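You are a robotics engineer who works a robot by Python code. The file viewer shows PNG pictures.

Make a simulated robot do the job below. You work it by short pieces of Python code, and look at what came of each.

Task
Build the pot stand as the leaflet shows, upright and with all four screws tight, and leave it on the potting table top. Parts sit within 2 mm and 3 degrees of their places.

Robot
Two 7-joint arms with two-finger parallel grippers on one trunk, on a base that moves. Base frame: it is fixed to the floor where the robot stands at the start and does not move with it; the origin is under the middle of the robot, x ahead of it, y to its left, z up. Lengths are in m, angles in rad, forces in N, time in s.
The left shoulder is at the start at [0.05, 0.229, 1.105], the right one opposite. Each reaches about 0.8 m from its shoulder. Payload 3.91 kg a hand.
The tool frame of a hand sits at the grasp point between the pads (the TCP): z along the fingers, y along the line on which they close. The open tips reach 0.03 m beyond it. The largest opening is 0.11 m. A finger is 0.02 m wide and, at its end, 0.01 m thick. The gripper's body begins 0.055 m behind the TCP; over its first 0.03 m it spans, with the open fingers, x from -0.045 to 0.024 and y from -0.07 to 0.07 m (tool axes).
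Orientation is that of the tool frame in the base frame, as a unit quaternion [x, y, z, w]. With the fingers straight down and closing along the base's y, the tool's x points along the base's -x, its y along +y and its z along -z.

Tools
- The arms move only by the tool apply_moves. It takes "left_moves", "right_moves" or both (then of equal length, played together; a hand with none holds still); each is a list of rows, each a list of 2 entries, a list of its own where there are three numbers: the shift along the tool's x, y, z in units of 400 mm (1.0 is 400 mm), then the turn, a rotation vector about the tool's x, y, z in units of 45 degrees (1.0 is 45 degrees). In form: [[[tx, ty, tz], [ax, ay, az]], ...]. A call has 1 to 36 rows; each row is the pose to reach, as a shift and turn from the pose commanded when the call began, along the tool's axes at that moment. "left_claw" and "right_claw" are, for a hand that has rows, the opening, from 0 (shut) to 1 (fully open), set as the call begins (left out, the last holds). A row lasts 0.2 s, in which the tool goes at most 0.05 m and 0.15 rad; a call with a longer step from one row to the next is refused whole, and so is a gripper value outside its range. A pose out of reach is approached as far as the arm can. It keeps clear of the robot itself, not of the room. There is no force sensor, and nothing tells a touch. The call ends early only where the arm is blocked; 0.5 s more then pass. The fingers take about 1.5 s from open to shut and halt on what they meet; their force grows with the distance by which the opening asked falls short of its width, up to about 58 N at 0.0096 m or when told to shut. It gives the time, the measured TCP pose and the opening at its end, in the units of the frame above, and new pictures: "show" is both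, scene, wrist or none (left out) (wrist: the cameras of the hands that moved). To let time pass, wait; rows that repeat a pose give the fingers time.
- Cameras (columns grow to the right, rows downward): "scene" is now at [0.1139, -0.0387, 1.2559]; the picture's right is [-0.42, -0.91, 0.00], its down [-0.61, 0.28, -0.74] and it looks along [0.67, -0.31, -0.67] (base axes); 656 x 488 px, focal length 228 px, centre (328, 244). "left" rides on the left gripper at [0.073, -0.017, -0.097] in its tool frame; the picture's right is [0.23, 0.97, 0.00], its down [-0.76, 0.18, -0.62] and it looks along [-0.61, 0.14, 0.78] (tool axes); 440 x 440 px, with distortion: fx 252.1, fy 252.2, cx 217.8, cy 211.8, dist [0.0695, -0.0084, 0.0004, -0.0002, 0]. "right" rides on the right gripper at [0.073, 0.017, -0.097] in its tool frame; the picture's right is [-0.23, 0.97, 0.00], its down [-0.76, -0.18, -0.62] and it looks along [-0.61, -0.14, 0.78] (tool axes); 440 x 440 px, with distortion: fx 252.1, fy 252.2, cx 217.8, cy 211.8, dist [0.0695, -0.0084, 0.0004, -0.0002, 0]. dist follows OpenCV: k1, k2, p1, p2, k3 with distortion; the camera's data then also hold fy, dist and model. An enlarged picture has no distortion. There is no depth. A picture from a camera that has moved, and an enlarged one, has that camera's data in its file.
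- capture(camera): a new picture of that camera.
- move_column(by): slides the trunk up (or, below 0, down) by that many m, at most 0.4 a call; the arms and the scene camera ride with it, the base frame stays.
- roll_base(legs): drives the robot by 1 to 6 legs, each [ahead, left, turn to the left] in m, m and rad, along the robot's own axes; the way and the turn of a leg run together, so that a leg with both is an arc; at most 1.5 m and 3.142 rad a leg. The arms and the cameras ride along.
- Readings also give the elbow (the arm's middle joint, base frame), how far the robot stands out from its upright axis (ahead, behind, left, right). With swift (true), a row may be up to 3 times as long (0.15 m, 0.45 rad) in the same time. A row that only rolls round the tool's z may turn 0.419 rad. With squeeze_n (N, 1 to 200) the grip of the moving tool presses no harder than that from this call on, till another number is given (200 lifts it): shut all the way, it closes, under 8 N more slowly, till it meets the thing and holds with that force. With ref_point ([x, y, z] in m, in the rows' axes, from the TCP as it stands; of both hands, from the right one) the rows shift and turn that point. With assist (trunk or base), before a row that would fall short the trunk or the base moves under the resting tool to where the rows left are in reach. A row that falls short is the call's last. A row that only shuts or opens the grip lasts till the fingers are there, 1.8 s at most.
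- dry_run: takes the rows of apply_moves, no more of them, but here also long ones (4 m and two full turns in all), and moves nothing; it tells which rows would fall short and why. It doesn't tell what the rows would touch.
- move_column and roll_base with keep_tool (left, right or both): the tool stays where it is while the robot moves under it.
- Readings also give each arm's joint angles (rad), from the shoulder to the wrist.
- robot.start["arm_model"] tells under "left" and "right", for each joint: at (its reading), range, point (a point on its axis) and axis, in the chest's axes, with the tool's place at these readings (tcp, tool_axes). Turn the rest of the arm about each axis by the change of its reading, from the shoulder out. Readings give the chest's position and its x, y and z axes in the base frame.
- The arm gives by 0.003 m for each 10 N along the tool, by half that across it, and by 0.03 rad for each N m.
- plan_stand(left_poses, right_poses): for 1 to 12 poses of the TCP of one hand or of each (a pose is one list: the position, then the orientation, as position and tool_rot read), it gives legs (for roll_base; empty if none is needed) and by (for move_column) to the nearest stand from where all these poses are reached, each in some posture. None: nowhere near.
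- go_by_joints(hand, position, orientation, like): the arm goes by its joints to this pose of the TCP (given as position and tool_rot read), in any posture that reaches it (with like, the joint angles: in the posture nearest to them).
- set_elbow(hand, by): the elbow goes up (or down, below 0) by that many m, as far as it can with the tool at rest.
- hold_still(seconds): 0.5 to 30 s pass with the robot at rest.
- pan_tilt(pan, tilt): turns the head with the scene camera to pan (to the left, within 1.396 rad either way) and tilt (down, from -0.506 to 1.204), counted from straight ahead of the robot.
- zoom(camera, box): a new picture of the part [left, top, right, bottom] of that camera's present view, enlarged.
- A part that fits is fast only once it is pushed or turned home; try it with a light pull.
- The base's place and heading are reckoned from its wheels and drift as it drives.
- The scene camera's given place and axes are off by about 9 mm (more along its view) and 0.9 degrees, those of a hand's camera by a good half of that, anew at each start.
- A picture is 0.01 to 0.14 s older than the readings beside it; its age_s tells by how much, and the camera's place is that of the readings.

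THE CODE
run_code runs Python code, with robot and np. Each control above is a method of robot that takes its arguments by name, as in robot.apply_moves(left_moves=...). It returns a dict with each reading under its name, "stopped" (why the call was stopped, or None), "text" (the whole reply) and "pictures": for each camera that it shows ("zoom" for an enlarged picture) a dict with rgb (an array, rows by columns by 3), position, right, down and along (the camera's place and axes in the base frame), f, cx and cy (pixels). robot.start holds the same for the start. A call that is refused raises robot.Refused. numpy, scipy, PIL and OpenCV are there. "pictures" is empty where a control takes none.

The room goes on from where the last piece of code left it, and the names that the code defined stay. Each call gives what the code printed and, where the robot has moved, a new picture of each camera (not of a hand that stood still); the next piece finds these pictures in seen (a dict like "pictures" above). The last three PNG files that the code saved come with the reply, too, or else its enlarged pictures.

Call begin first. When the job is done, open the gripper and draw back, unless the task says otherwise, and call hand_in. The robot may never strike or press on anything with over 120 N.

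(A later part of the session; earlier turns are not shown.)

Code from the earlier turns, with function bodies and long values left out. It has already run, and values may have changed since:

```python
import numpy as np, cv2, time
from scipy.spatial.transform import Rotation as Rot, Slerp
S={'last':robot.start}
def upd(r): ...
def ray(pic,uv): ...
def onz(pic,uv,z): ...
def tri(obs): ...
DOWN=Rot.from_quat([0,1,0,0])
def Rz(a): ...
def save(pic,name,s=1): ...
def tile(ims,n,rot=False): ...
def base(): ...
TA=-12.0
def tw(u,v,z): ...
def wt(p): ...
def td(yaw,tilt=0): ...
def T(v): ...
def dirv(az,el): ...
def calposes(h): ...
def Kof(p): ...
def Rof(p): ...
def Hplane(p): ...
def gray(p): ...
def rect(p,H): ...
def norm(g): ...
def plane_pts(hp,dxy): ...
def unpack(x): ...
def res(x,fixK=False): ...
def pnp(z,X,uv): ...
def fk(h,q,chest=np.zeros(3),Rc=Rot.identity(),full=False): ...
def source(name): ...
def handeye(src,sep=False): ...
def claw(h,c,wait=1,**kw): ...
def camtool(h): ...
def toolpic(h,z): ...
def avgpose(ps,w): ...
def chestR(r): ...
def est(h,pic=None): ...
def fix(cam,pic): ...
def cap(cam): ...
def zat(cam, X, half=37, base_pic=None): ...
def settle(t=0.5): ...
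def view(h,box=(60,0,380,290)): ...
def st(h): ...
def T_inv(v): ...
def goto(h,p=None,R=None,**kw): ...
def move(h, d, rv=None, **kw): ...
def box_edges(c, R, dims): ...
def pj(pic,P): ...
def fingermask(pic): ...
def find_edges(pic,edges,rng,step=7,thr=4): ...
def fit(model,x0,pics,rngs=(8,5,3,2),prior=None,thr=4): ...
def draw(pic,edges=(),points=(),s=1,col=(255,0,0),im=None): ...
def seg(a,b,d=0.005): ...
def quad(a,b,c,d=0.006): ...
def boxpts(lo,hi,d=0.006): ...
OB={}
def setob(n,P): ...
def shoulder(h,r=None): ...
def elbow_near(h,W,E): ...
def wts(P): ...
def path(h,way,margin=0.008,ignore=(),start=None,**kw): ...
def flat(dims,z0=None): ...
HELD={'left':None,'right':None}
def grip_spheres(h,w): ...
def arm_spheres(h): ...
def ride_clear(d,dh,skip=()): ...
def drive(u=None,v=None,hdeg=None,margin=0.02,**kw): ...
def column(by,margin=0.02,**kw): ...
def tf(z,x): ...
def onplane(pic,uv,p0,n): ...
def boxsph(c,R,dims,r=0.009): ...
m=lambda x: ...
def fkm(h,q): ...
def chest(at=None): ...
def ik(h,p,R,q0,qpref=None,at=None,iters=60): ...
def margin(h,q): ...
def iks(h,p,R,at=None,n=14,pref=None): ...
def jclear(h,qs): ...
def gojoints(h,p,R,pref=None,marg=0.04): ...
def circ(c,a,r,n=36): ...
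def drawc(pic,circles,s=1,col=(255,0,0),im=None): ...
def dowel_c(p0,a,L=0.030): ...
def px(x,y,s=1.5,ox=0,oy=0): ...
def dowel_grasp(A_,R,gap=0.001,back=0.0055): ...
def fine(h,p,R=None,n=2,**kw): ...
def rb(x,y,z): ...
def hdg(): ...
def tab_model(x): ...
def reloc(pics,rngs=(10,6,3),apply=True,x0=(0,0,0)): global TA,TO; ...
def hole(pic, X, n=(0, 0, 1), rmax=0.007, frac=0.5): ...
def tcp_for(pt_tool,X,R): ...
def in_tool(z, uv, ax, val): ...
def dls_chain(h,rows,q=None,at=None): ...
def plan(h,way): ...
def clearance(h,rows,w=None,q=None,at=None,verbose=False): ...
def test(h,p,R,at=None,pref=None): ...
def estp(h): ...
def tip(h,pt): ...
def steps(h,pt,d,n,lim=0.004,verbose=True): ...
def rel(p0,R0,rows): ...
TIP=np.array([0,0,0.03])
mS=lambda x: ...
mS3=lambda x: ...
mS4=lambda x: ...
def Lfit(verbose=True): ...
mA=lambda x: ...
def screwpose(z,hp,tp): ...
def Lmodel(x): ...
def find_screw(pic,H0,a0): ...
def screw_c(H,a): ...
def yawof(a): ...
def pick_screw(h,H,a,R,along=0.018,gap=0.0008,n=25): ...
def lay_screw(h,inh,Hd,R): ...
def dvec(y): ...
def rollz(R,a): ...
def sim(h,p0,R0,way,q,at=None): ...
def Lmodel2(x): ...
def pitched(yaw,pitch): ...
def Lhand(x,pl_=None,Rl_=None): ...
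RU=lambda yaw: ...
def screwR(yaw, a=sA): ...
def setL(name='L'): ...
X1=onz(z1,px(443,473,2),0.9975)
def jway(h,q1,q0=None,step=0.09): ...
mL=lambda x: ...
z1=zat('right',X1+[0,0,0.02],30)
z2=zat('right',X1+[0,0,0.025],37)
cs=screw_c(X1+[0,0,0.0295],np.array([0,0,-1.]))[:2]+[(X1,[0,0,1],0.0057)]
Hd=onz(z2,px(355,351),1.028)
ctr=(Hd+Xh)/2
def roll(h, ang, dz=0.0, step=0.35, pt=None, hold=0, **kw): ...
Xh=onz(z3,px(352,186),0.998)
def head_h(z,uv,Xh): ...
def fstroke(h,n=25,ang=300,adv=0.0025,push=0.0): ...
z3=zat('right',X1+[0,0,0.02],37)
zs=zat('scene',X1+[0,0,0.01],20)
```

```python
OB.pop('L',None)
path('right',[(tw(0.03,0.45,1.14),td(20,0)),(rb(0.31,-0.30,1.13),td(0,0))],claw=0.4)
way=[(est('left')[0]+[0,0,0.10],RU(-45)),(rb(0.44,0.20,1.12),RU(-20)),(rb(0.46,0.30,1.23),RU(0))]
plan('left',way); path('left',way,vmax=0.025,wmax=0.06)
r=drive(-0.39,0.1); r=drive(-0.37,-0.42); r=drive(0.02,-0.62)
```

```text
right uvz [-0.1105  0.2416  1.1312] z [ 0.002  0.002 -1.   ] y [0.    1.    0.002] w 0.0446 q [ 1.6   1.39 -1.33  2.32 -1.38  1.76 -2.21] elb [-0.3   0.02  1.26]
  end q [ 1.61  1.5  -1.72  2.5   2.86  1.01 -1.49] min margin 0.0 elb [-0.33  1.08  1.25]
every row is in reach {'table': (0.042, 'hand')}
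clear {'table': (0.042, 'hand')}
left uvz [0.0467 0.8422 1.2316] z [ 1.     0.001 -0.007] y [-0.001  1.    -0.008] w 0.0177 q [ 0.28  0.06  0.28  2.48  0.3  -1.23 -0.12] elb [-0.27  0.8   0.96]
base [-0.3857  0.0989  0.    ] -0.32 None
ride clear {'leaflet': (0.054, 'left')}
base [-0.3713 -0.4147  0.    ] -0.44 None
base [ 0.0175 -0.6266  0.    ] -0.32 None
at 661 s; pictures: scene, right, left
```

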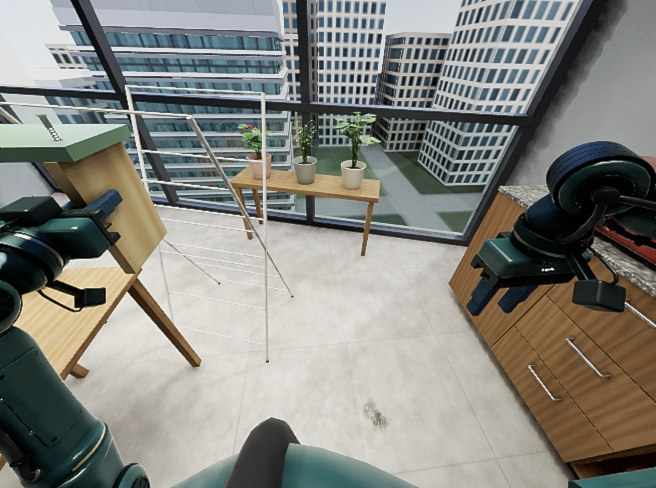

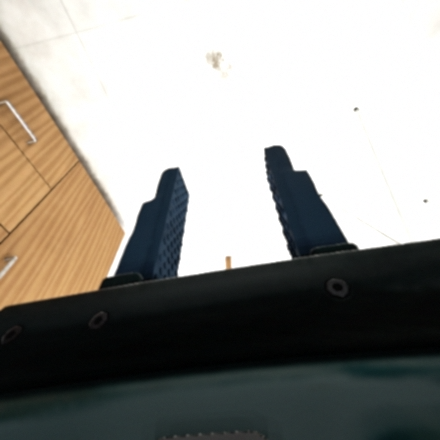

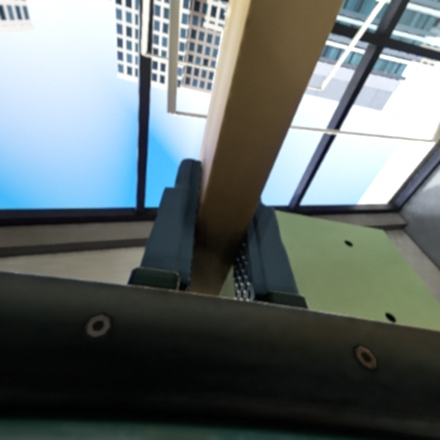

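```python
r=drive(hdeg=90); r=upd(robot.pan_tilt(pan=-0.3,tilt=0.7)); r=drive(0.14,-0.40)
zs=zat('scene',tw(0.45,0.15,0.78),110); ims=reloc([zs],rngs=(16,10,6,3)); save(ims[0],'a.png',1.5); print(wt(base()[0]),hdg())
```

```text
base [ 0.0179 -0.6323  0.    ] 88.66 None
base [ 0.1435 -0.3934  0.    ] 88.66 None
n 190 med px 0.79
table shift [ 0.0154 -0.0099 -0.019 ]
[ 0.1354 -0.381   0.    ] 89.74618484184364
at 669 s; pictures: scene, right, left, a.png
```

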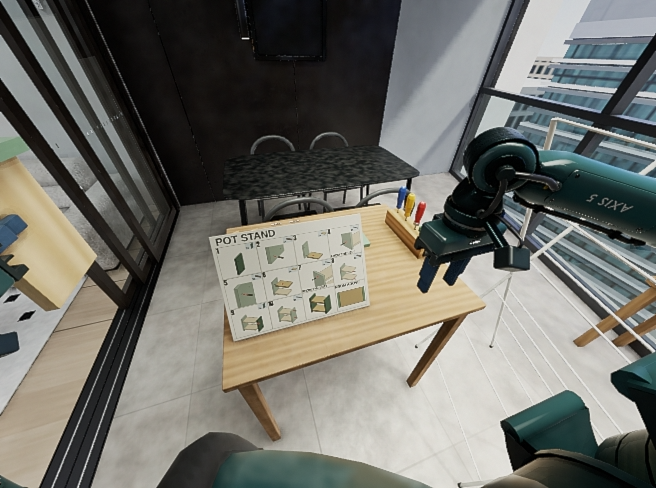

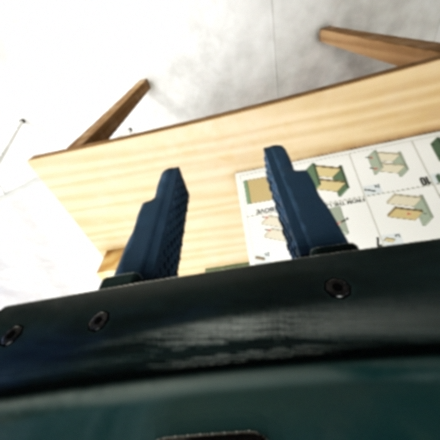

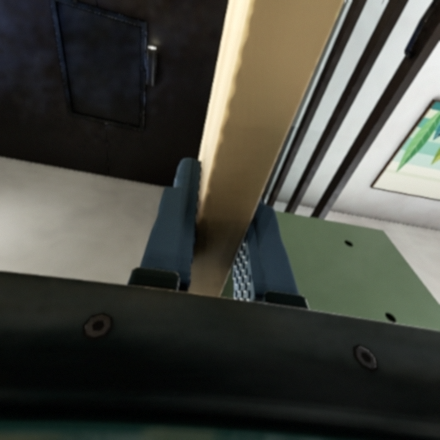

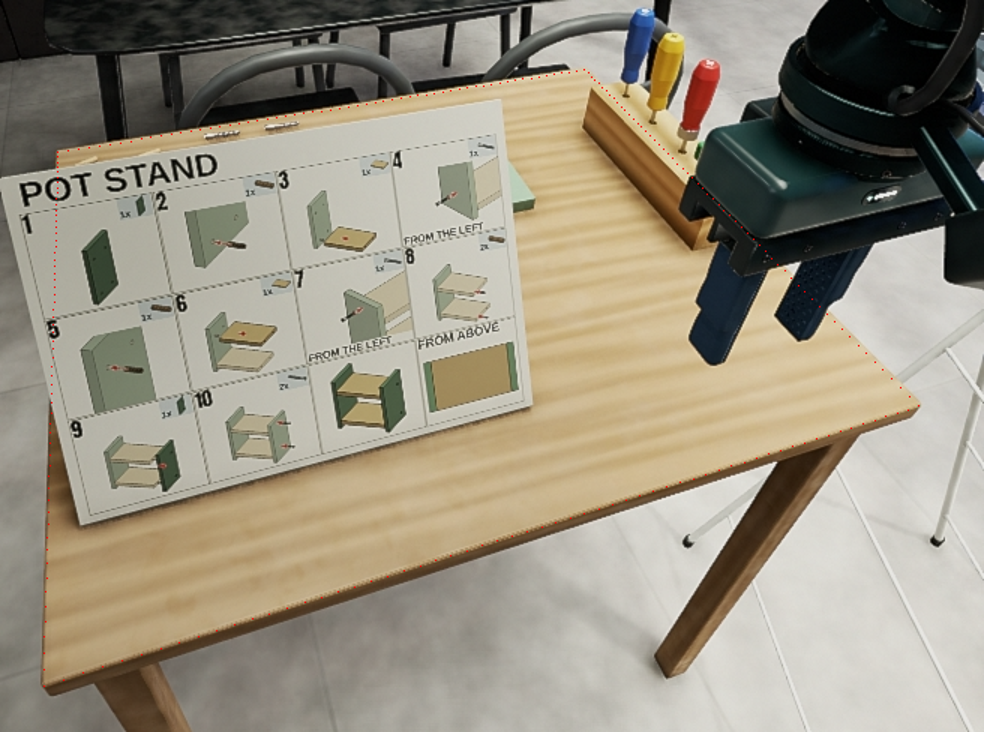

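```python
goto('right',rb(0.46,-0.30,1.13),td(60,0))
r=drive(0.20,-0.30); r=drive(0.285,-0.25); st('right')
V=[]
for p,R in [(tw(0.66,0.20,1.0),td(60,25)),(tw(0.66,0.30,1.02),td(5,20))]:
    goto('right',p,R); settle(); V.append(view('right',(90,0,350,260)))
zs=zat('scene',tw(0.765,0.31,0.90),30)
save(tile(V,2),'a.png',1.5); save(zs,'b.png')
```

```text
right uvz [0.4365 0.079  1.1303] z [ 0.004 -0.002 -1.   ] y [-0.866  0.501 -0.004] w 0.0446 q [ 1.59  1.01 -1.38  1.74 -1.53  1.77 -1.89] elb [ 0.62 -0.16  1.26]
base [ 0.1959 -0.3011  0.    ] 89.52 None
ride clear {'leaflet': (0.058, 'left'), 'dryer': (0.049, 'right')}
base [ 0.2848 -0.2513  0.    ] 89.35 None
right uvz [0.5895 0.2085 1.1296] z [ 0.003  0.002 -1.   ] y [-0.866  0.501 -0.002] w 0.0446 q [ 1.59  1.01 -1.38  1.74 -1.53  1.77 -1.89] elb [ 0.77 -0.03  1.26]
Traceback (most recent call last):
  File "code127", line 5, in <module>
    goto('right',p,R); settle(); V.append(view('right',(90,0,350,260)))
    ~~~~^^^^^^^^^^^^^
  File "code36", line 30, in goto
    return path(h,[(p0 if p is None else p, R0 if R is None else R)],**kw)
  File "code41", line 45, in path
    if bad: raise RuntimeError('clearance '+str(c))
            ^^^^^^^^^^^^^^^^^^^^^^^^^^^^^^^^^^^^^^^
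RuntimeError: clearance {'dryer': (0.003, 'arm')}
at 674 s; pictures: scene, right, left
```

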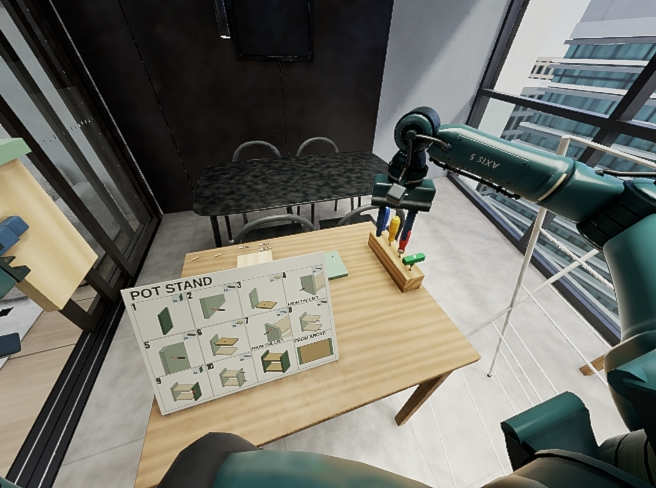

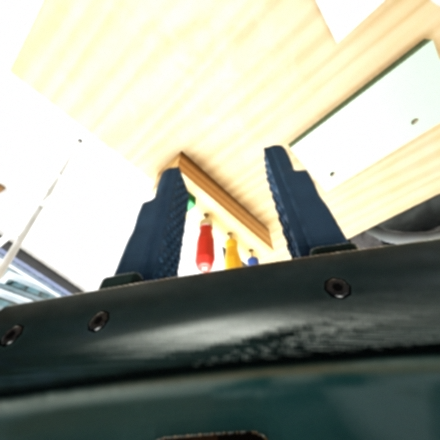

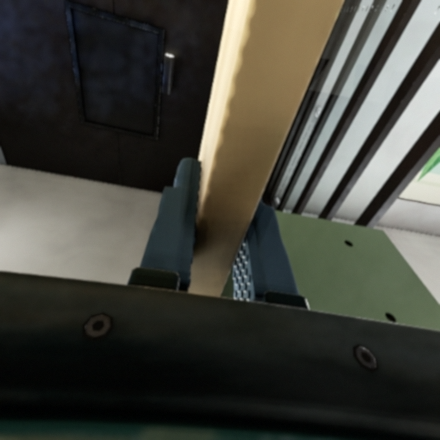

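```python
V=[]
for p,R in [(tw(0.67,0.31,1.06),td(0,5)),(tw(0.75,0.26,1.06),td(80,0))]:
    plan('right',[(p,R)]); goto('right',p,R,claw=0.7); settle(); V.append(view('right',(90,0,350,260)))
zs=zat('scene',tw(0.765,0.31,0.90),30)
save(tile(V,2),'a.png',1.5); save(zs,'b.png')
```

```text
end q [ 1.5   0.82 -1.46  1.16 -1.72  1.63 -1.24] min margin 0.25 elb [0.73 0.02 1.24]
every row is in reach {'dryer': (0.047, 'arm')}
clear {'dryer': (0.047, 'arm')}
right uvz [0.6708 0.3092 1.06  ] z [ 0.089 -0.003 -0.996] y [-0.002  1.    -0.003] w 0.0775 q [ 1.49  0.82 -1.44  1.16 -1.73  1.65 -1.25] elb [0.73 0.02 1.24]
  end q [ 1.48  1.07 -1.44  1.24 -1.63  1.61 -2.8 ] min margin 0.2 elb [ 0.78 -0.04  1.24]
every row is in reach {'dryer': (0.036, 'arm')}
clear {'dryer': (0.036, 'arm')}
right uvz [0.7497 0.259  1.0599] z [-0.003 -0.003 -1.   ] y [-0.985  0.17   0.002] w 0.0775 q [ 1.46  1.07 -1.41  1.24 -1.64  1.61 -2.81] elb [ 0.78 -0.04  1.24]
at 680 s; pictures: scene, right, a.png, b.png
```

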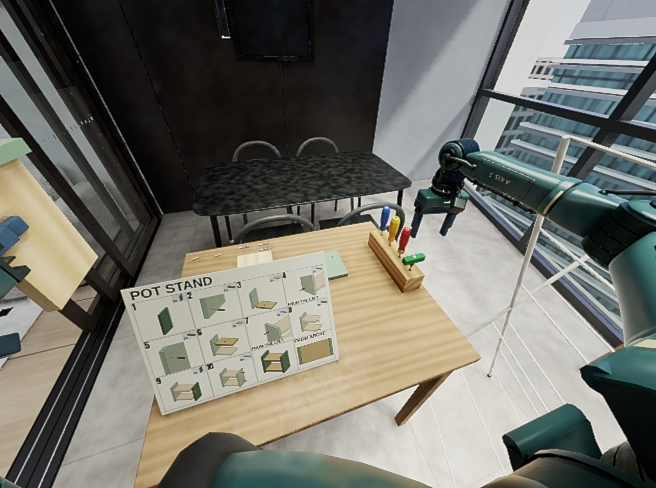

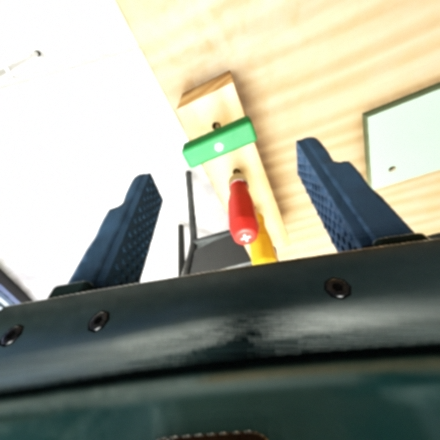

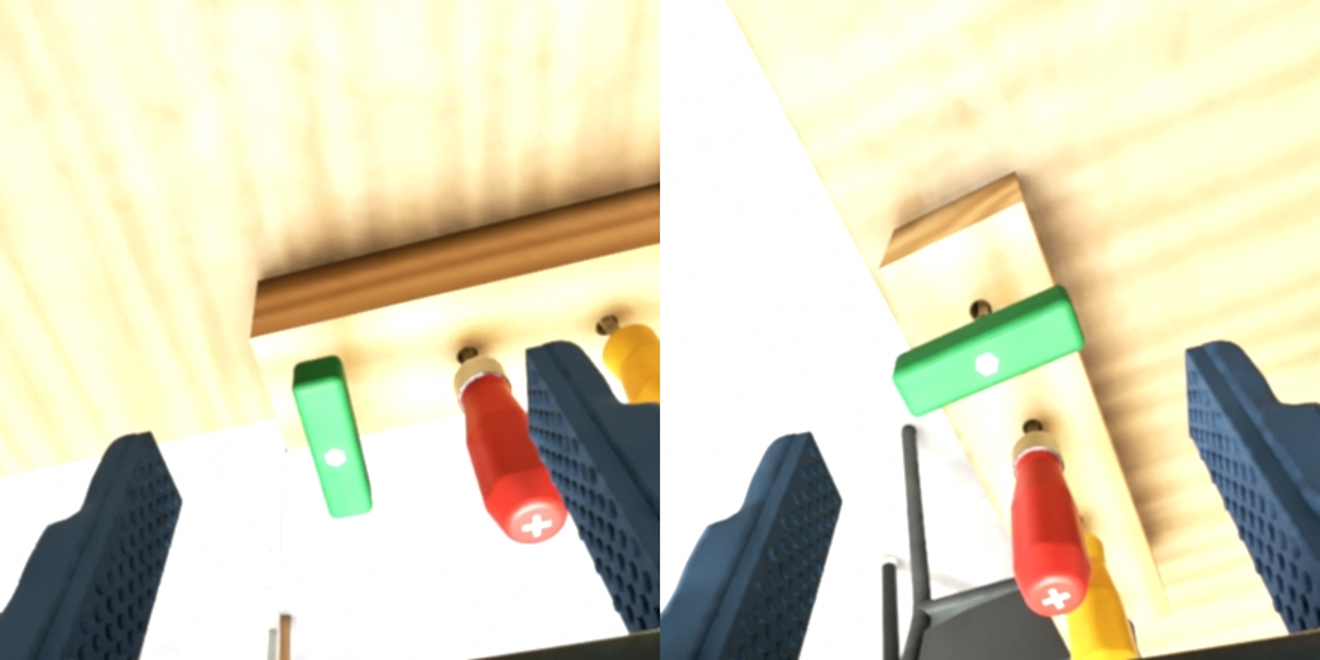

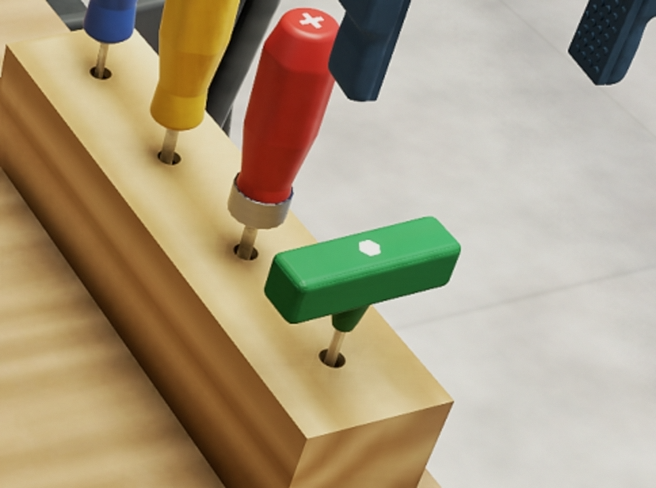

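```python
a_=lambda x,y:(V[0],px(x,y)); b_=lambda x,y:(V[1],px(x,y,ox=660))
Tt,e=tri([a_(335,457),b_(987,364),(zs,(370,247))]); print('T top',wt(Tt),e)
Rt,e=tri([a_(537,525),b_(1057,598),(zs,(312,19))]); print('red top',wt(Rt),e)
Th,e=tri([b_(981,309),(zs,(333,357))]); print('T hole',wt(Th),e)
Rh,e=tri([a_(467,356),b_(1033,427),(zs,(245,252))]); print('red hole',wt(Rh),e)
Rc,e=tri([a_(251,337),b_(1024,202),(zs,(308,438))]); print('rack corner',wt(Rc),e)
mT=lambda x:box_edges(tw(*x[:3]),Rz(TA+np.degrees(x[3])),x[4:7])
c=wt(Tt); xT=fit(mT,[c[0],c[1],c[2]-0.011,0,0.08,0.02,0.022],V+[zs],rngs=(8,4,2)); print(xT)
save(tile([draw(V[0],mT(xT)),draw(V[1],mT(xT)),draw(zs,mT(xT))],3),'a.png')
```

```text
T top [0.7655 0.2916 0.9163] [0.0003, 0.0003, 0.0004]
red top [0.7685 0.3639 0.9765] [0.0004, 0.0004, 0.0006]
T hole [0.7677 0.2918 0.8526] [0.0001, 0.0001]
red hole [0.7683 0.3612 0.8504] [0.0004, 0.0003, 0.0001]
rack corner [0.7336 0.2583 0.8497] [0.0007, 0.0006, 0.001]
n 216 med px 0.41
[0.7652 0.2915 0.9046 0.0177 0.0744 0.0199 0.0209]
at 680 s; pictures: a.png
```

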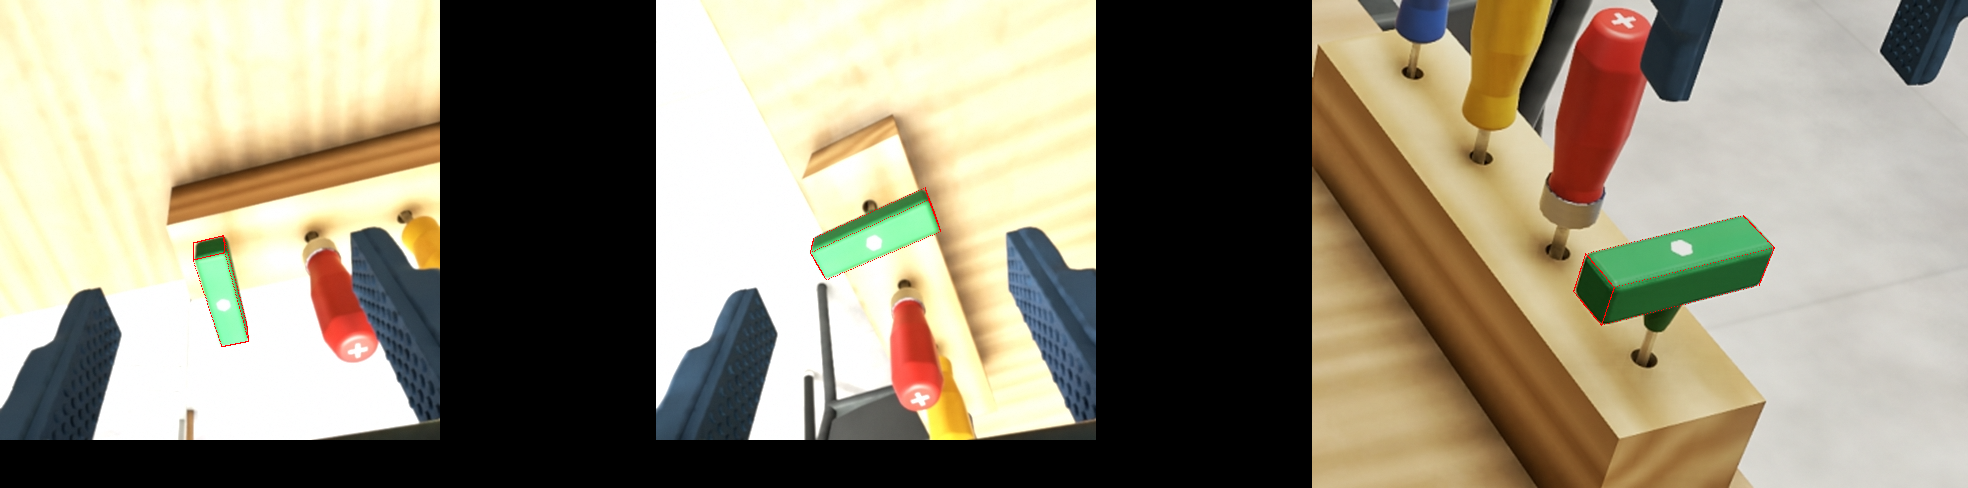

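```python
TD=np.array([0.0745,0.020,0.0205])
mT=lambda x:box_edges(tw(*x[:3]),Rz(TA)*Rot.from_rotvec(x[3:6]),TD)
xT=fit(mT,[0.7652,0.2915,0.9046,0,0,0.0177],V+[zs],rngs=(4,2)); print(xT)
RACK=dict(hole=wt(Th),corner=wt(Rc),red=wt(Rt),top=wt(Tt))
setob('rack',np.concatenate([boxpts([0.7336,0.258,0.78],[0.802,0.54,0.851]),boxpts([0.755,0.351,0.85],[0.782,0.525,0.9765],0.004)])); OB.pop('tee',None)
RK=Rz(TA)*Rot.from_rotvec([0,xT[4],xT[5]])*DOWN; cK=tw(*xT[:3])
pK=cK-RK.apply([0,0,0.023])
goto('right',pK+[0,0,0.10],RK,claw=0.36); fine('right',pK+[0,0,0.03],RK); settle()
z1=zat('right',cK,70); zs=zat('scene',tw(0.765,0.32,0.94),30)
save(tile([draw(z1,mT(xT)),zs],2),'a.png',1.4); plan('right',[(pK,RK)])
```

```text
n 218 med px 0.38
[ 0.7655  0.2915  0.9046 -0.0136 -0.0099  0.0112]
clear {'rack': (0.025, 'finger'), 'dryer': (0.037, 'arm')}
right uvz [0.7656 0.2926 1.0275] z [ 0.01  -0.004 -1.   ] y [-0.011  1.    -0.004] w 0.0396 q [ 1.45  0.94 -1.47  0.99 -1.64  1.53 -1.54] elb [ 0.76 -0.01  1.23]
right uvz [0.7665 0.2914 0.9576] z [ 0.012  0.006 -1.   ] y [-0.011  1.     0.006] w 0.0396 q [ 1.32  0.91 -1.48  0.94 -1.64  1.38 -1.56] elb [ 0.75 -0.01  1.2 ]
  end q [ 1.27  0.87 -1.49  0.87 -1.64  1.33 -1.58] min margin 0.65 elb [0.74 0.   1.19]
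every row is in reach {'rack': (0.007, 'hand')}
at 685 s; pictures: scene, right, a.png
```

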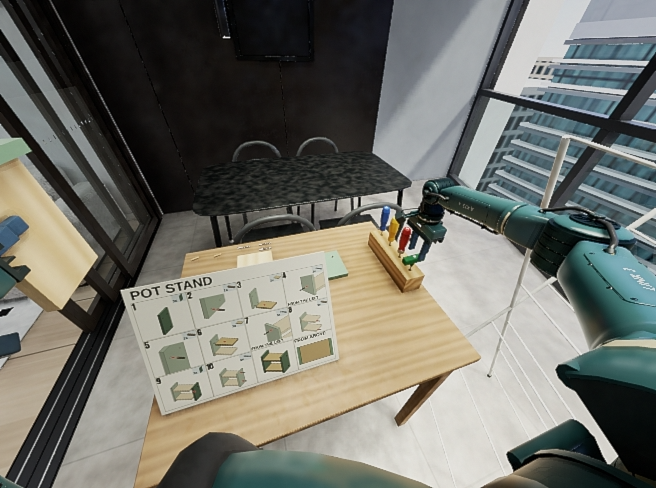

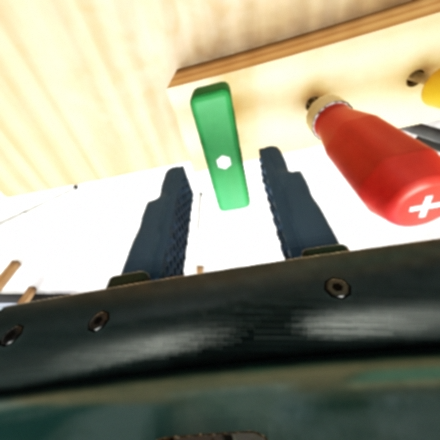

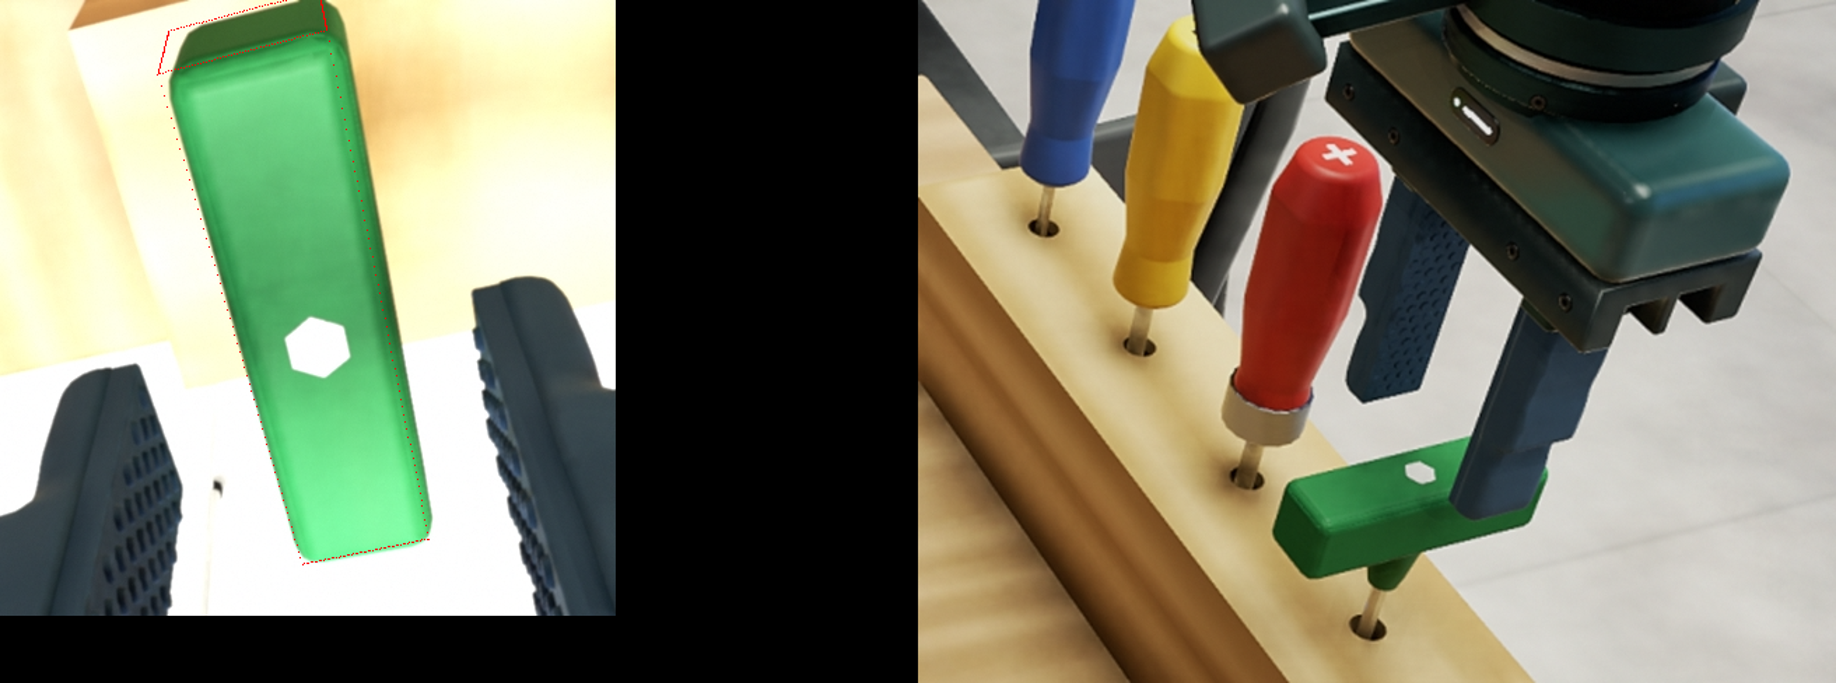

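```python
top=onz(z1,px(317,347,1.4),0.916); print(wt(top))
RK=Rz(TA)*Rot.from_rotvec([0,-0.016,0.0])*DOWN
pK=top-RK.apply([0,0,0.0115])
fine('right',pK+[0,0,0.012],RK); move('right',T_inv(pK-estp('right')[0]),vmax=0.006,hold=1,margin=0.003)
r=claw('right',0,squeeze_n=200); st('right'); RACK['tcp']=(wt(estp('right')[0]),Rz(-TA)*estp('right')[1])
dev=steps('right',TIP,[0,0,0.02],5,lim=0.004)
settle(); p,R=estp('right')
z1=zat('right',p+R.apply([0,0,0.11]),50); zs=zat('scene',p+R.apply([0,0,0.08]),30)
save(tile([z1,zs],2),'a.png',1.4)
```

```text
[0.7661 0.2921 0.916 ]
right uvz [0.7648 0.2914 0.9394] z [ 0.012  0.005 -1.   ] y [-0.003  1.     0.005] w 0.0396 q [ 1.28  0.89 -1.48  0.9  -1.64  1.35 -1.56] elb [ 0.74 -0.    1.2 ]
clear {'rack': (0.007, 'hand')}
right uvz [0.7666 0.2926 0.9279] z [ 0.012  0.004 -1.   ] y [-0.003  1.     0.004] w 0.0396 q [ 1.26  0.87 -1.48  0.87 -1.64  1.33 -1.58] elb [0.74 0.   1.19]
right uvz [0.767  0.2921 0.9277] z [ 0.012  0.002 -1.   ] y [-0.003  1.     0.002] w 0.0211 q [ 1.26  0.87 -1.48  0.87 -1.64  1.33 -1.58] elb [0.74 0.   1.19]
0 [0.7669 0.2928 0.9173] dev mm [-0.4  0.9 -0.8]
1 [0.7668 0.2926 0.9377] dev mm [-0.5  0.7 -0.3]
2 [0.7674 0.2929 0.9564] dev mm [ 0.2  1.  -1.6]
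3 [0.7673 0.2925 0.9773] dev mm [ 0.   0.6 -0.7]
4 [0.7671 0.2928 0.9967] dev mm [-0.2  0.9 -1.3]
at 692 s; pictures: scene, right, a.png
```

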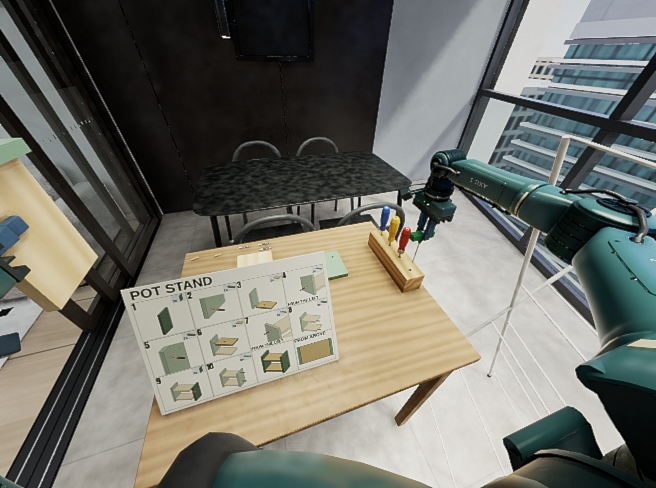

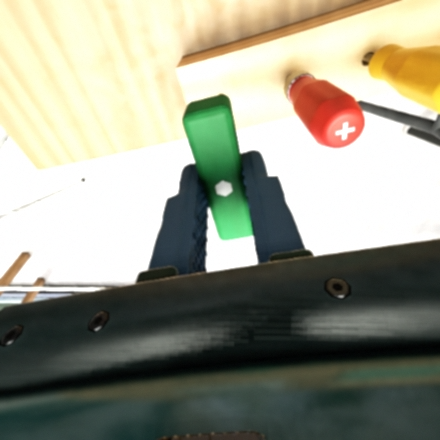

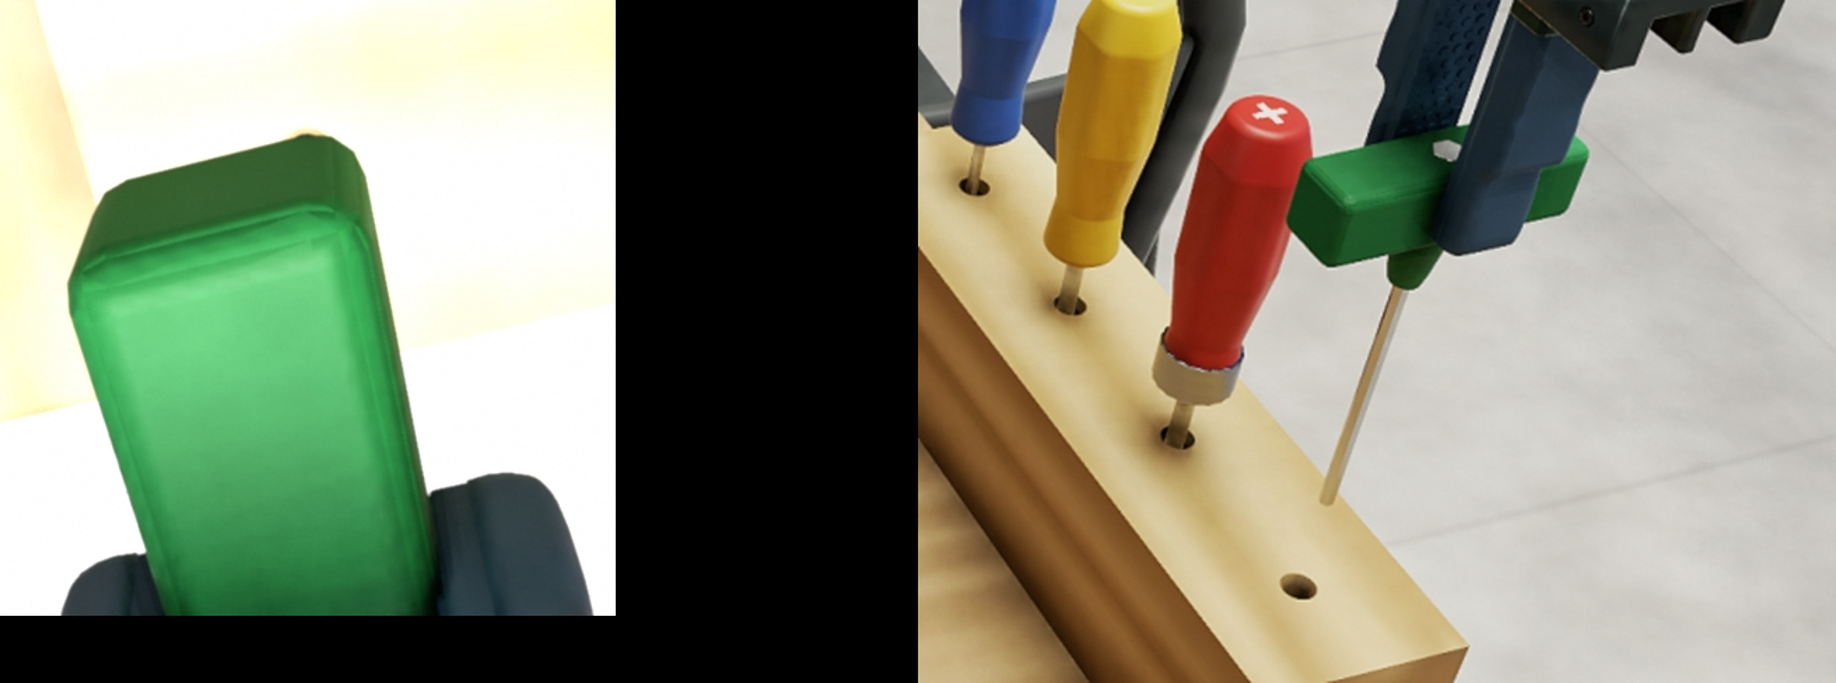

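```python
HELD['right']=np.concatenate([np.c_[seg([0,0,0.03],[0,0,0.137],0.01),np.full(12,0.005)],np.c_[seg([-0.028,0,0.023],[0.028,0,0.023],0.02),np.full(4,0.013)]])
path('right',[(tw(0.74,0.28,1.10),td(0,0)),(tw(0.60,0.23,1.16),td(20,0))],margin=0.02)
r=drive(0.20,-0.31); r=drive(0.08,-0.50)
r=upd(robot.pan_tilt(pan=-0.1,tilt=0.7))
pc=rb(0.42,-0.06,1.20); goto('right',pc,td(hdg()+45,0)); KV=[]
for k in range(4):
    if k: roll('right',np.radians(90),hold=1)
    settle(); p,R=estp('right'); z=zat('scene',p+R.apply([0,0,0.10]),33); z['tcp']=(p,R); KV.append(z)
save(tile([draw(z,points=[z['tcp'][0]+z['tcp'][1].apply([0,0,s]) for s in(0.06,0.135)])[:,228:428] for z in KV],4),'a.png',2)
```

```text
clear {'rack': (0.046, 'held'), 'dryer': (0.046, 'arm')}
right uvz [0.6014 0.2306 1.1608] z [ 0.002 -0.006 -1.   ] y [-0.343  0.939 -0.006] w 0.0211 q [ 1.65  0.96 -1.38  1.6  -1.51  1.84 -1.27] elb [ 0.76 -0.01  1.27]
ride clear {'leaflet': (0.058, 'left')}
base [ 0.2016 -0.3113  0.    ] 89.57 None
base [ 0.0821 -0.5002  0.    ] 89.23 None
right uvz [ 0.1475 -0.0809  1.1996] z [ 0.002 -0.002 -1.   ] y [-0.718 -0.696  0.   ] w 0.021 q [ 1.82  0.44 -1.44  1.72 -1.31  1.77 -2.6 ] elb [ 0.42 -0.18  1.33]
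at 709 s; pictures: scene, right, left, a.png
```

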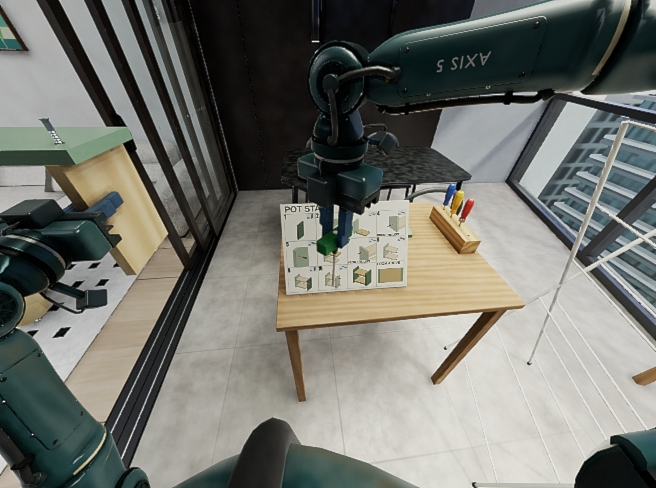

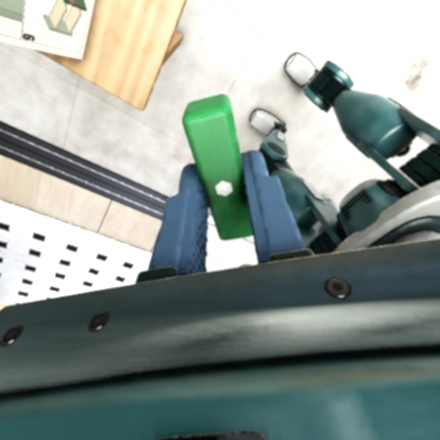

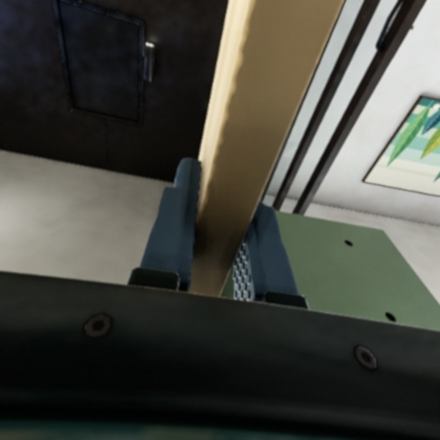

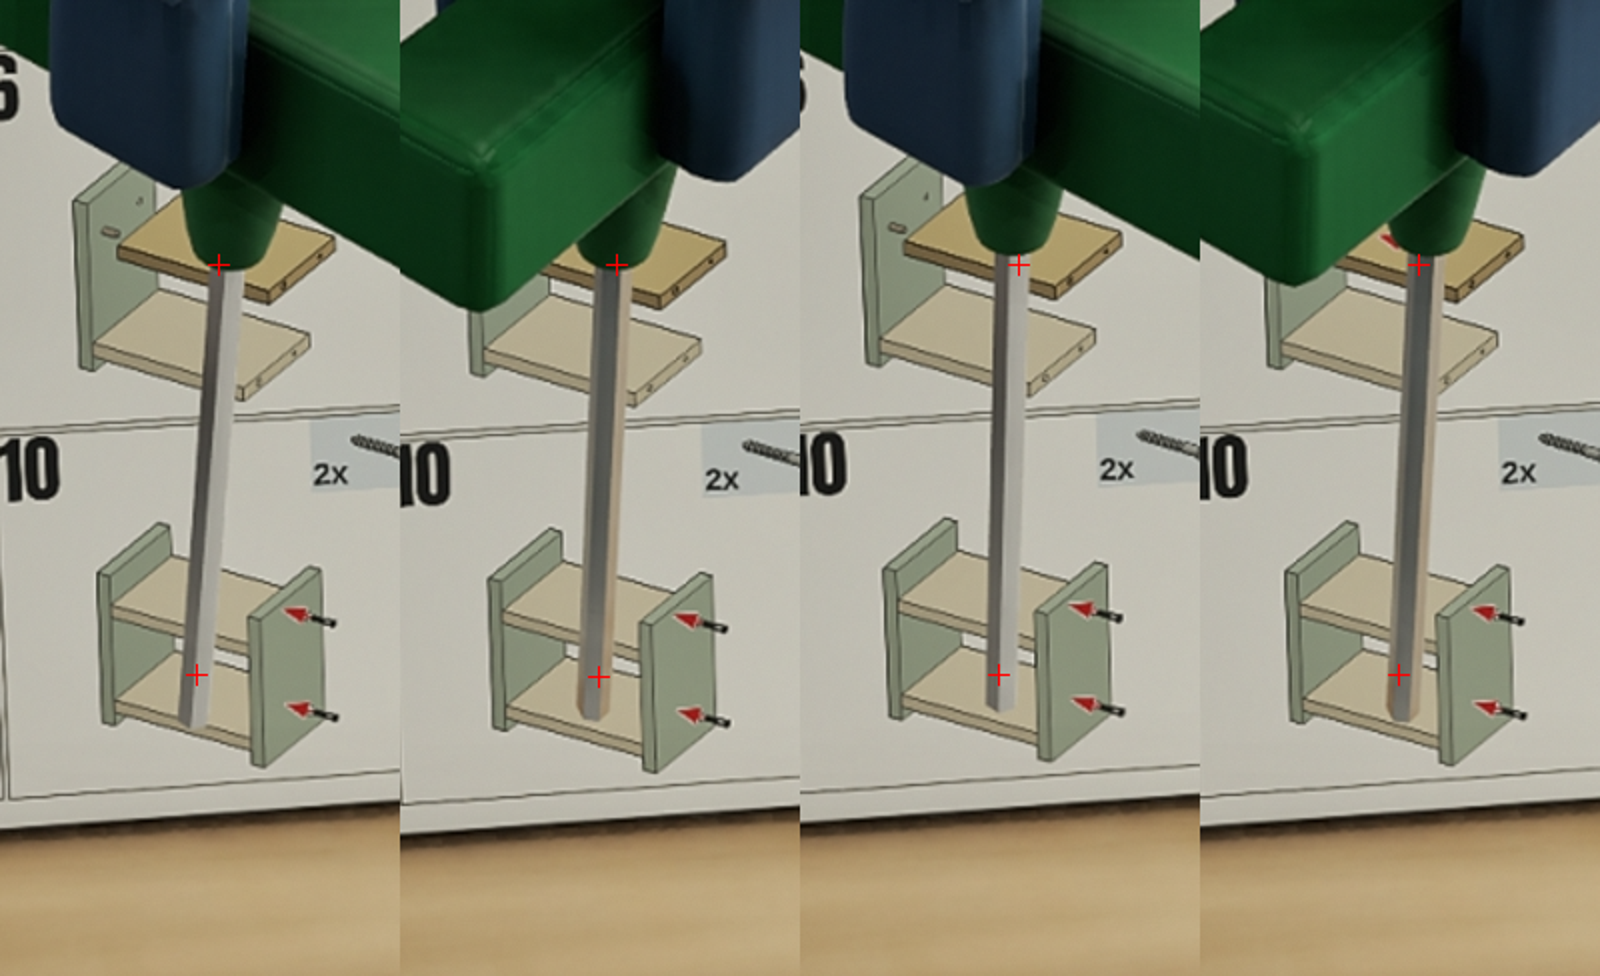

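```python
import inspect
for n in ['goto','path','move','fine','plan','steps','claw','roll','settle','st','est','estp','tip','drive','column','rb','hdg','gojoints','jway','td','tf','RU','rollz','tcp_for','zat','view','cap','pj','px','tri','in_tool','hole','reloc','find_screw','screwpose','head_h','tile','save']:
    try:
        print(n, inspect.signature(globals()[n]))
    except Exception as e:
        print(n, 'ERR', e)
st()
print([ (k, type(v)) for k,v in KV[0].items()])
print(KV[0]['tcp'])
```

```text
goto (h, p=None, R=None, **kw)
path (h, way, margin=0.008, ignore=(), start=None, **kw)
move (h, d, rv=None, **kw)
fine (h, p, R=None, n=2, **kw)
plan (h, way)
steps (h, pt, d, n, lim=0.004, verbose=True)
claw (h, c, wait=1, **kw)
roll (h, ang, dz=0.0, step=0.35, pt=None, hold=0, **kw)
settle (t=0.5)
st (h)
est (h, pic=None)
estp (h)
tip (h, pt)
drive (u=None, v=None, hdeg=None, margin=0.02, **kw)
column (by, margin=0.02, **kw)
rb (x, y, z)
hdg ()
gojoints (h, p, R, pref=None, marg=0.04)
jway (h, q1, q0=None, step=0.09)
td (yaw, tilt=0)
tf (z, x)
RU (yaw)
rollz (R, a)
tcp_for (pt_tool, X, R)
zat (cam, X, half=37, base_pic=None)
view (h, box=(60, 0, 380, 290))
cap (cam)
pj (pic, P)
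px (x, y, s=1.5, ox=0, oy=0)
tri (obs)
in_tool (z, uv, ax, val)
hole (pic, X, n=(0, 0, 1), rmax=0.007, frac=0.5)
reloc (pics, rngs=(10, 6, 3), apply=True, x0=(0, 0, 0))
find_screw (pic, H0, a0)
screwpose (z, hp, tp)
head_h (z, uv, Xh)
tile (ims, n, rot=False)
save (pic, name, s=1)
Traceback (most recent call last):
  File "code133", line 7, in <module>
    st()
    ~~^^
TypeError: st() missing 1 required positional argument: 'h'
at 709 s; pictures: none, as the robot has not moved
```

```python
print(st('left'));print(st('right'))
print([ (k, type(v)) for k,v in KV[0].items()])
print(KV[0]['tcp'])
```

```text
left uvz [-0.2136 -0.0335  1.2265] z [-0.002  1.    -0.013] y [-1.    -0.002  0.009] w 0.0177 q [ 0.26  0.06  0.28  2.48  0.3  -1.21 -0.14] elb [-0.17 -0.35  0.96]
None
right uvz [ 0.1485 -0.0807  1.1998] z [ 0.    -0.002 -1.   ] y [ 0.697 -0.717  0.002] w 0.021 q [ 2.24  0.39 -1.97  1.72 -0.97  1.4   1.94] elb [ 0.41 -0.22  1.43]
None
[('position', <class 'numpy.ndarray'>), ('right', <class 'numpy.ndarray'>), ('down', <class 'numpy.ndarray'>), ('along', <class 'numpy.ndarray'>), ('f', <class 'float'>), ('cx', <class 'float'>), ('cy', <class 'float'>), ('age_s', <class 'float'>), ('rgb', <class 'numpy.ndarray'>), ('cam', <class 'str'>), ('tcp', <class 'tuple'>)]
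(array([ 0.5189, -0.6716,  1.1999]), Rotation.from_matrix(array([[ 0.5302, -0.8479, -0.0045],
                            [-0.8479, -0.5302, -0.    ],
                            [-0.0024,  0.0038, -1.    ]])))
at 709 s; pictures: none, as the robot has not moved
```

```python
print(KV[0]['rgb'].shape, KV[0]['f'])
tips=[(192,727),(593,720),(1000,711),(1402,721)]
tops=[(227,270),(612,270),(1011,256),(1424,257)]
def tri_tool(obs):
    A=np.zeros((3,3));b=np.zeros(3);rs=[]
    for z,uv in obs:
        p,R=z['tcp'];o,d=ray(z,uv);o=R.inv().apply(o-p);d=R.inv().apply(d)
        M=np.eye(3)-np.outer(d,d);A+=M;b+=M@o;rs.append((o,M))
    P=np.linalg.solve(A,b)
    return P,[round(float(np.linalg.norm(M@(P-o))),4) for o,M in rs]
for L_ in (tips,tops):
    obs=[(z,((x-400*k+0.5)/2-0.5+228,(y+0.5)/2-0.5)) for k,(z,(x,y)) in enumerate(zip(KV,L_))]
    print(tri_tool(obs))
save(tile([z['rgb'][:,228:428] for z in KV],4),'kv.png',2)
```

```text
(488, 656, 3) 1682.1
(array([0.0003, 0.0009, 0.1441]), [0.0003, 0.0005, 0.0004, 0.0001])
(array([0.0013, 0.0001, 0.0599]), [0.0002, 0.0003, 0.0004, 0.0001])
at 709 s; pictures: kv.png
```

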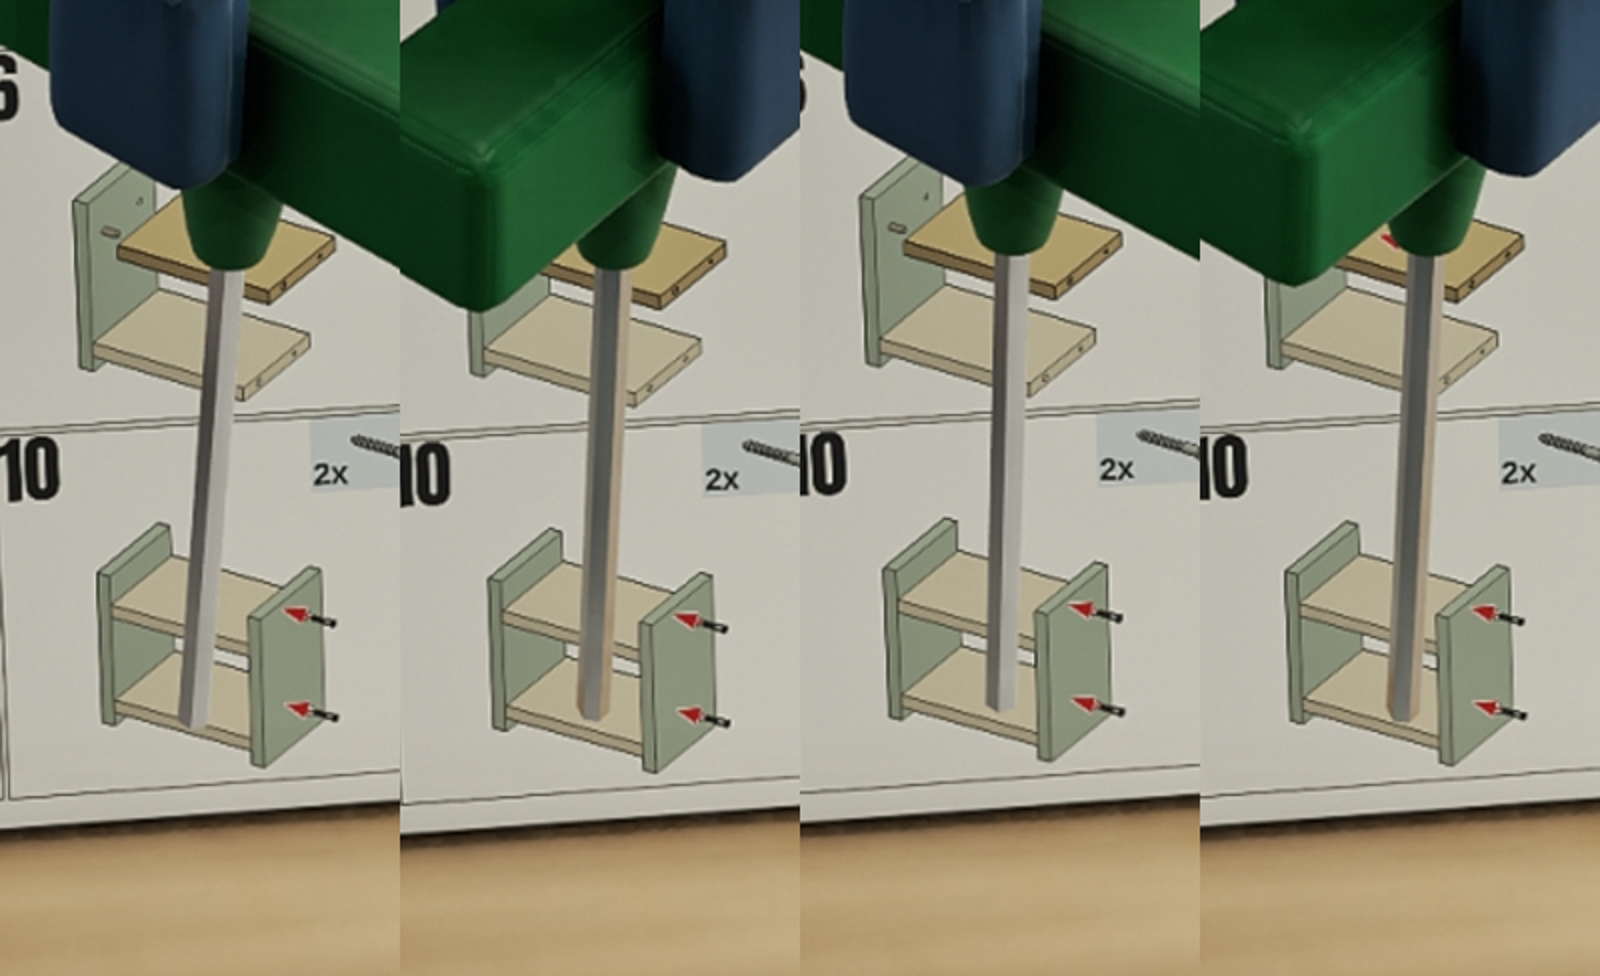

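```python
KT=np.array([0.0003,0.0009,0.1428])
print(type(HELD['right']), np.round(HELD['right'],3) if not isinstance(HELD['right'],list) else HELD['right'])
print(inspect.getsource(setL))
roll('right',-np.radians(270))
st('right')
print(OB)
```

```text
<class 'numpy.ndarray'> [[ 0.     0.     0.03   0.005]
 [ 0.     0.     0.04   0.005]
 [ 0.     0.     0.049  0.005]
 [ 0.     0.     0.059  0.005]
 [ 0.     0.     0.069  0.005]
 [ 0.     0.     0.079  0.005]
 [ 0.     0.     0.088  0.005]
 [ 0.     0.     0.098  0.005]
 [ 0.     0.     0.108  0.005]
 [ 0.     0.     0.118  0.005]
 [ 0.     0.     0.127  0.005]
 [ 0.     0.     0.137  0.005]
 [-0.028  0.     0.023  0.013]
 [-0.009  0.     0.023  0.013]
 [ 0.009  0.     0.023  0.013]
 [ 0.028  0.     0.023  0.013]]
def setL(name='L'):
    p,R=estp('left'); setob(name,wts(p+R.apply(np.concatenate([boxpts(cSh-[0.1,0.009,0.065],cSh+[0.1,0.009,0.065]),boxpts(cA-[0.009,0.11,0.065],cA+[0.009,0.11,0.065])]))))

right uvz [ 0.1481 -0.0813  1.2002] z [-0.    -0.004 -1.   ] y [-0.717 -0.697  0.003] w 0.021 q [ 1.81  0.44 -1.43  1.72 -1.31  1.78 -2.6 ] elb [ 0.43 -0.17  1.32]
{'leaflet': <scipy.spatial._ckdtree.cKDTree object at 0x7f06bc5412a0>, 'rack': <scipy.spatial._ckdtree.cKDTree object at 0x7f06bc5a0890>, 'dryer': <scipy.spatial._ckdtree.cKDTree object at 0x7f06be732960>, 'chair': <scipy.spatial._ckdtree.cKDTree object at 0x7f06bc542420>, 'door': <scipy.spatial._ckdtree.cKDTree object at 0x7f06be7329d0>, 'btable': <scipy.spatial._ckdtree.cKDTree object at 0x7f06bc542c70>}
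at 713 s; pictures: scene, right
```

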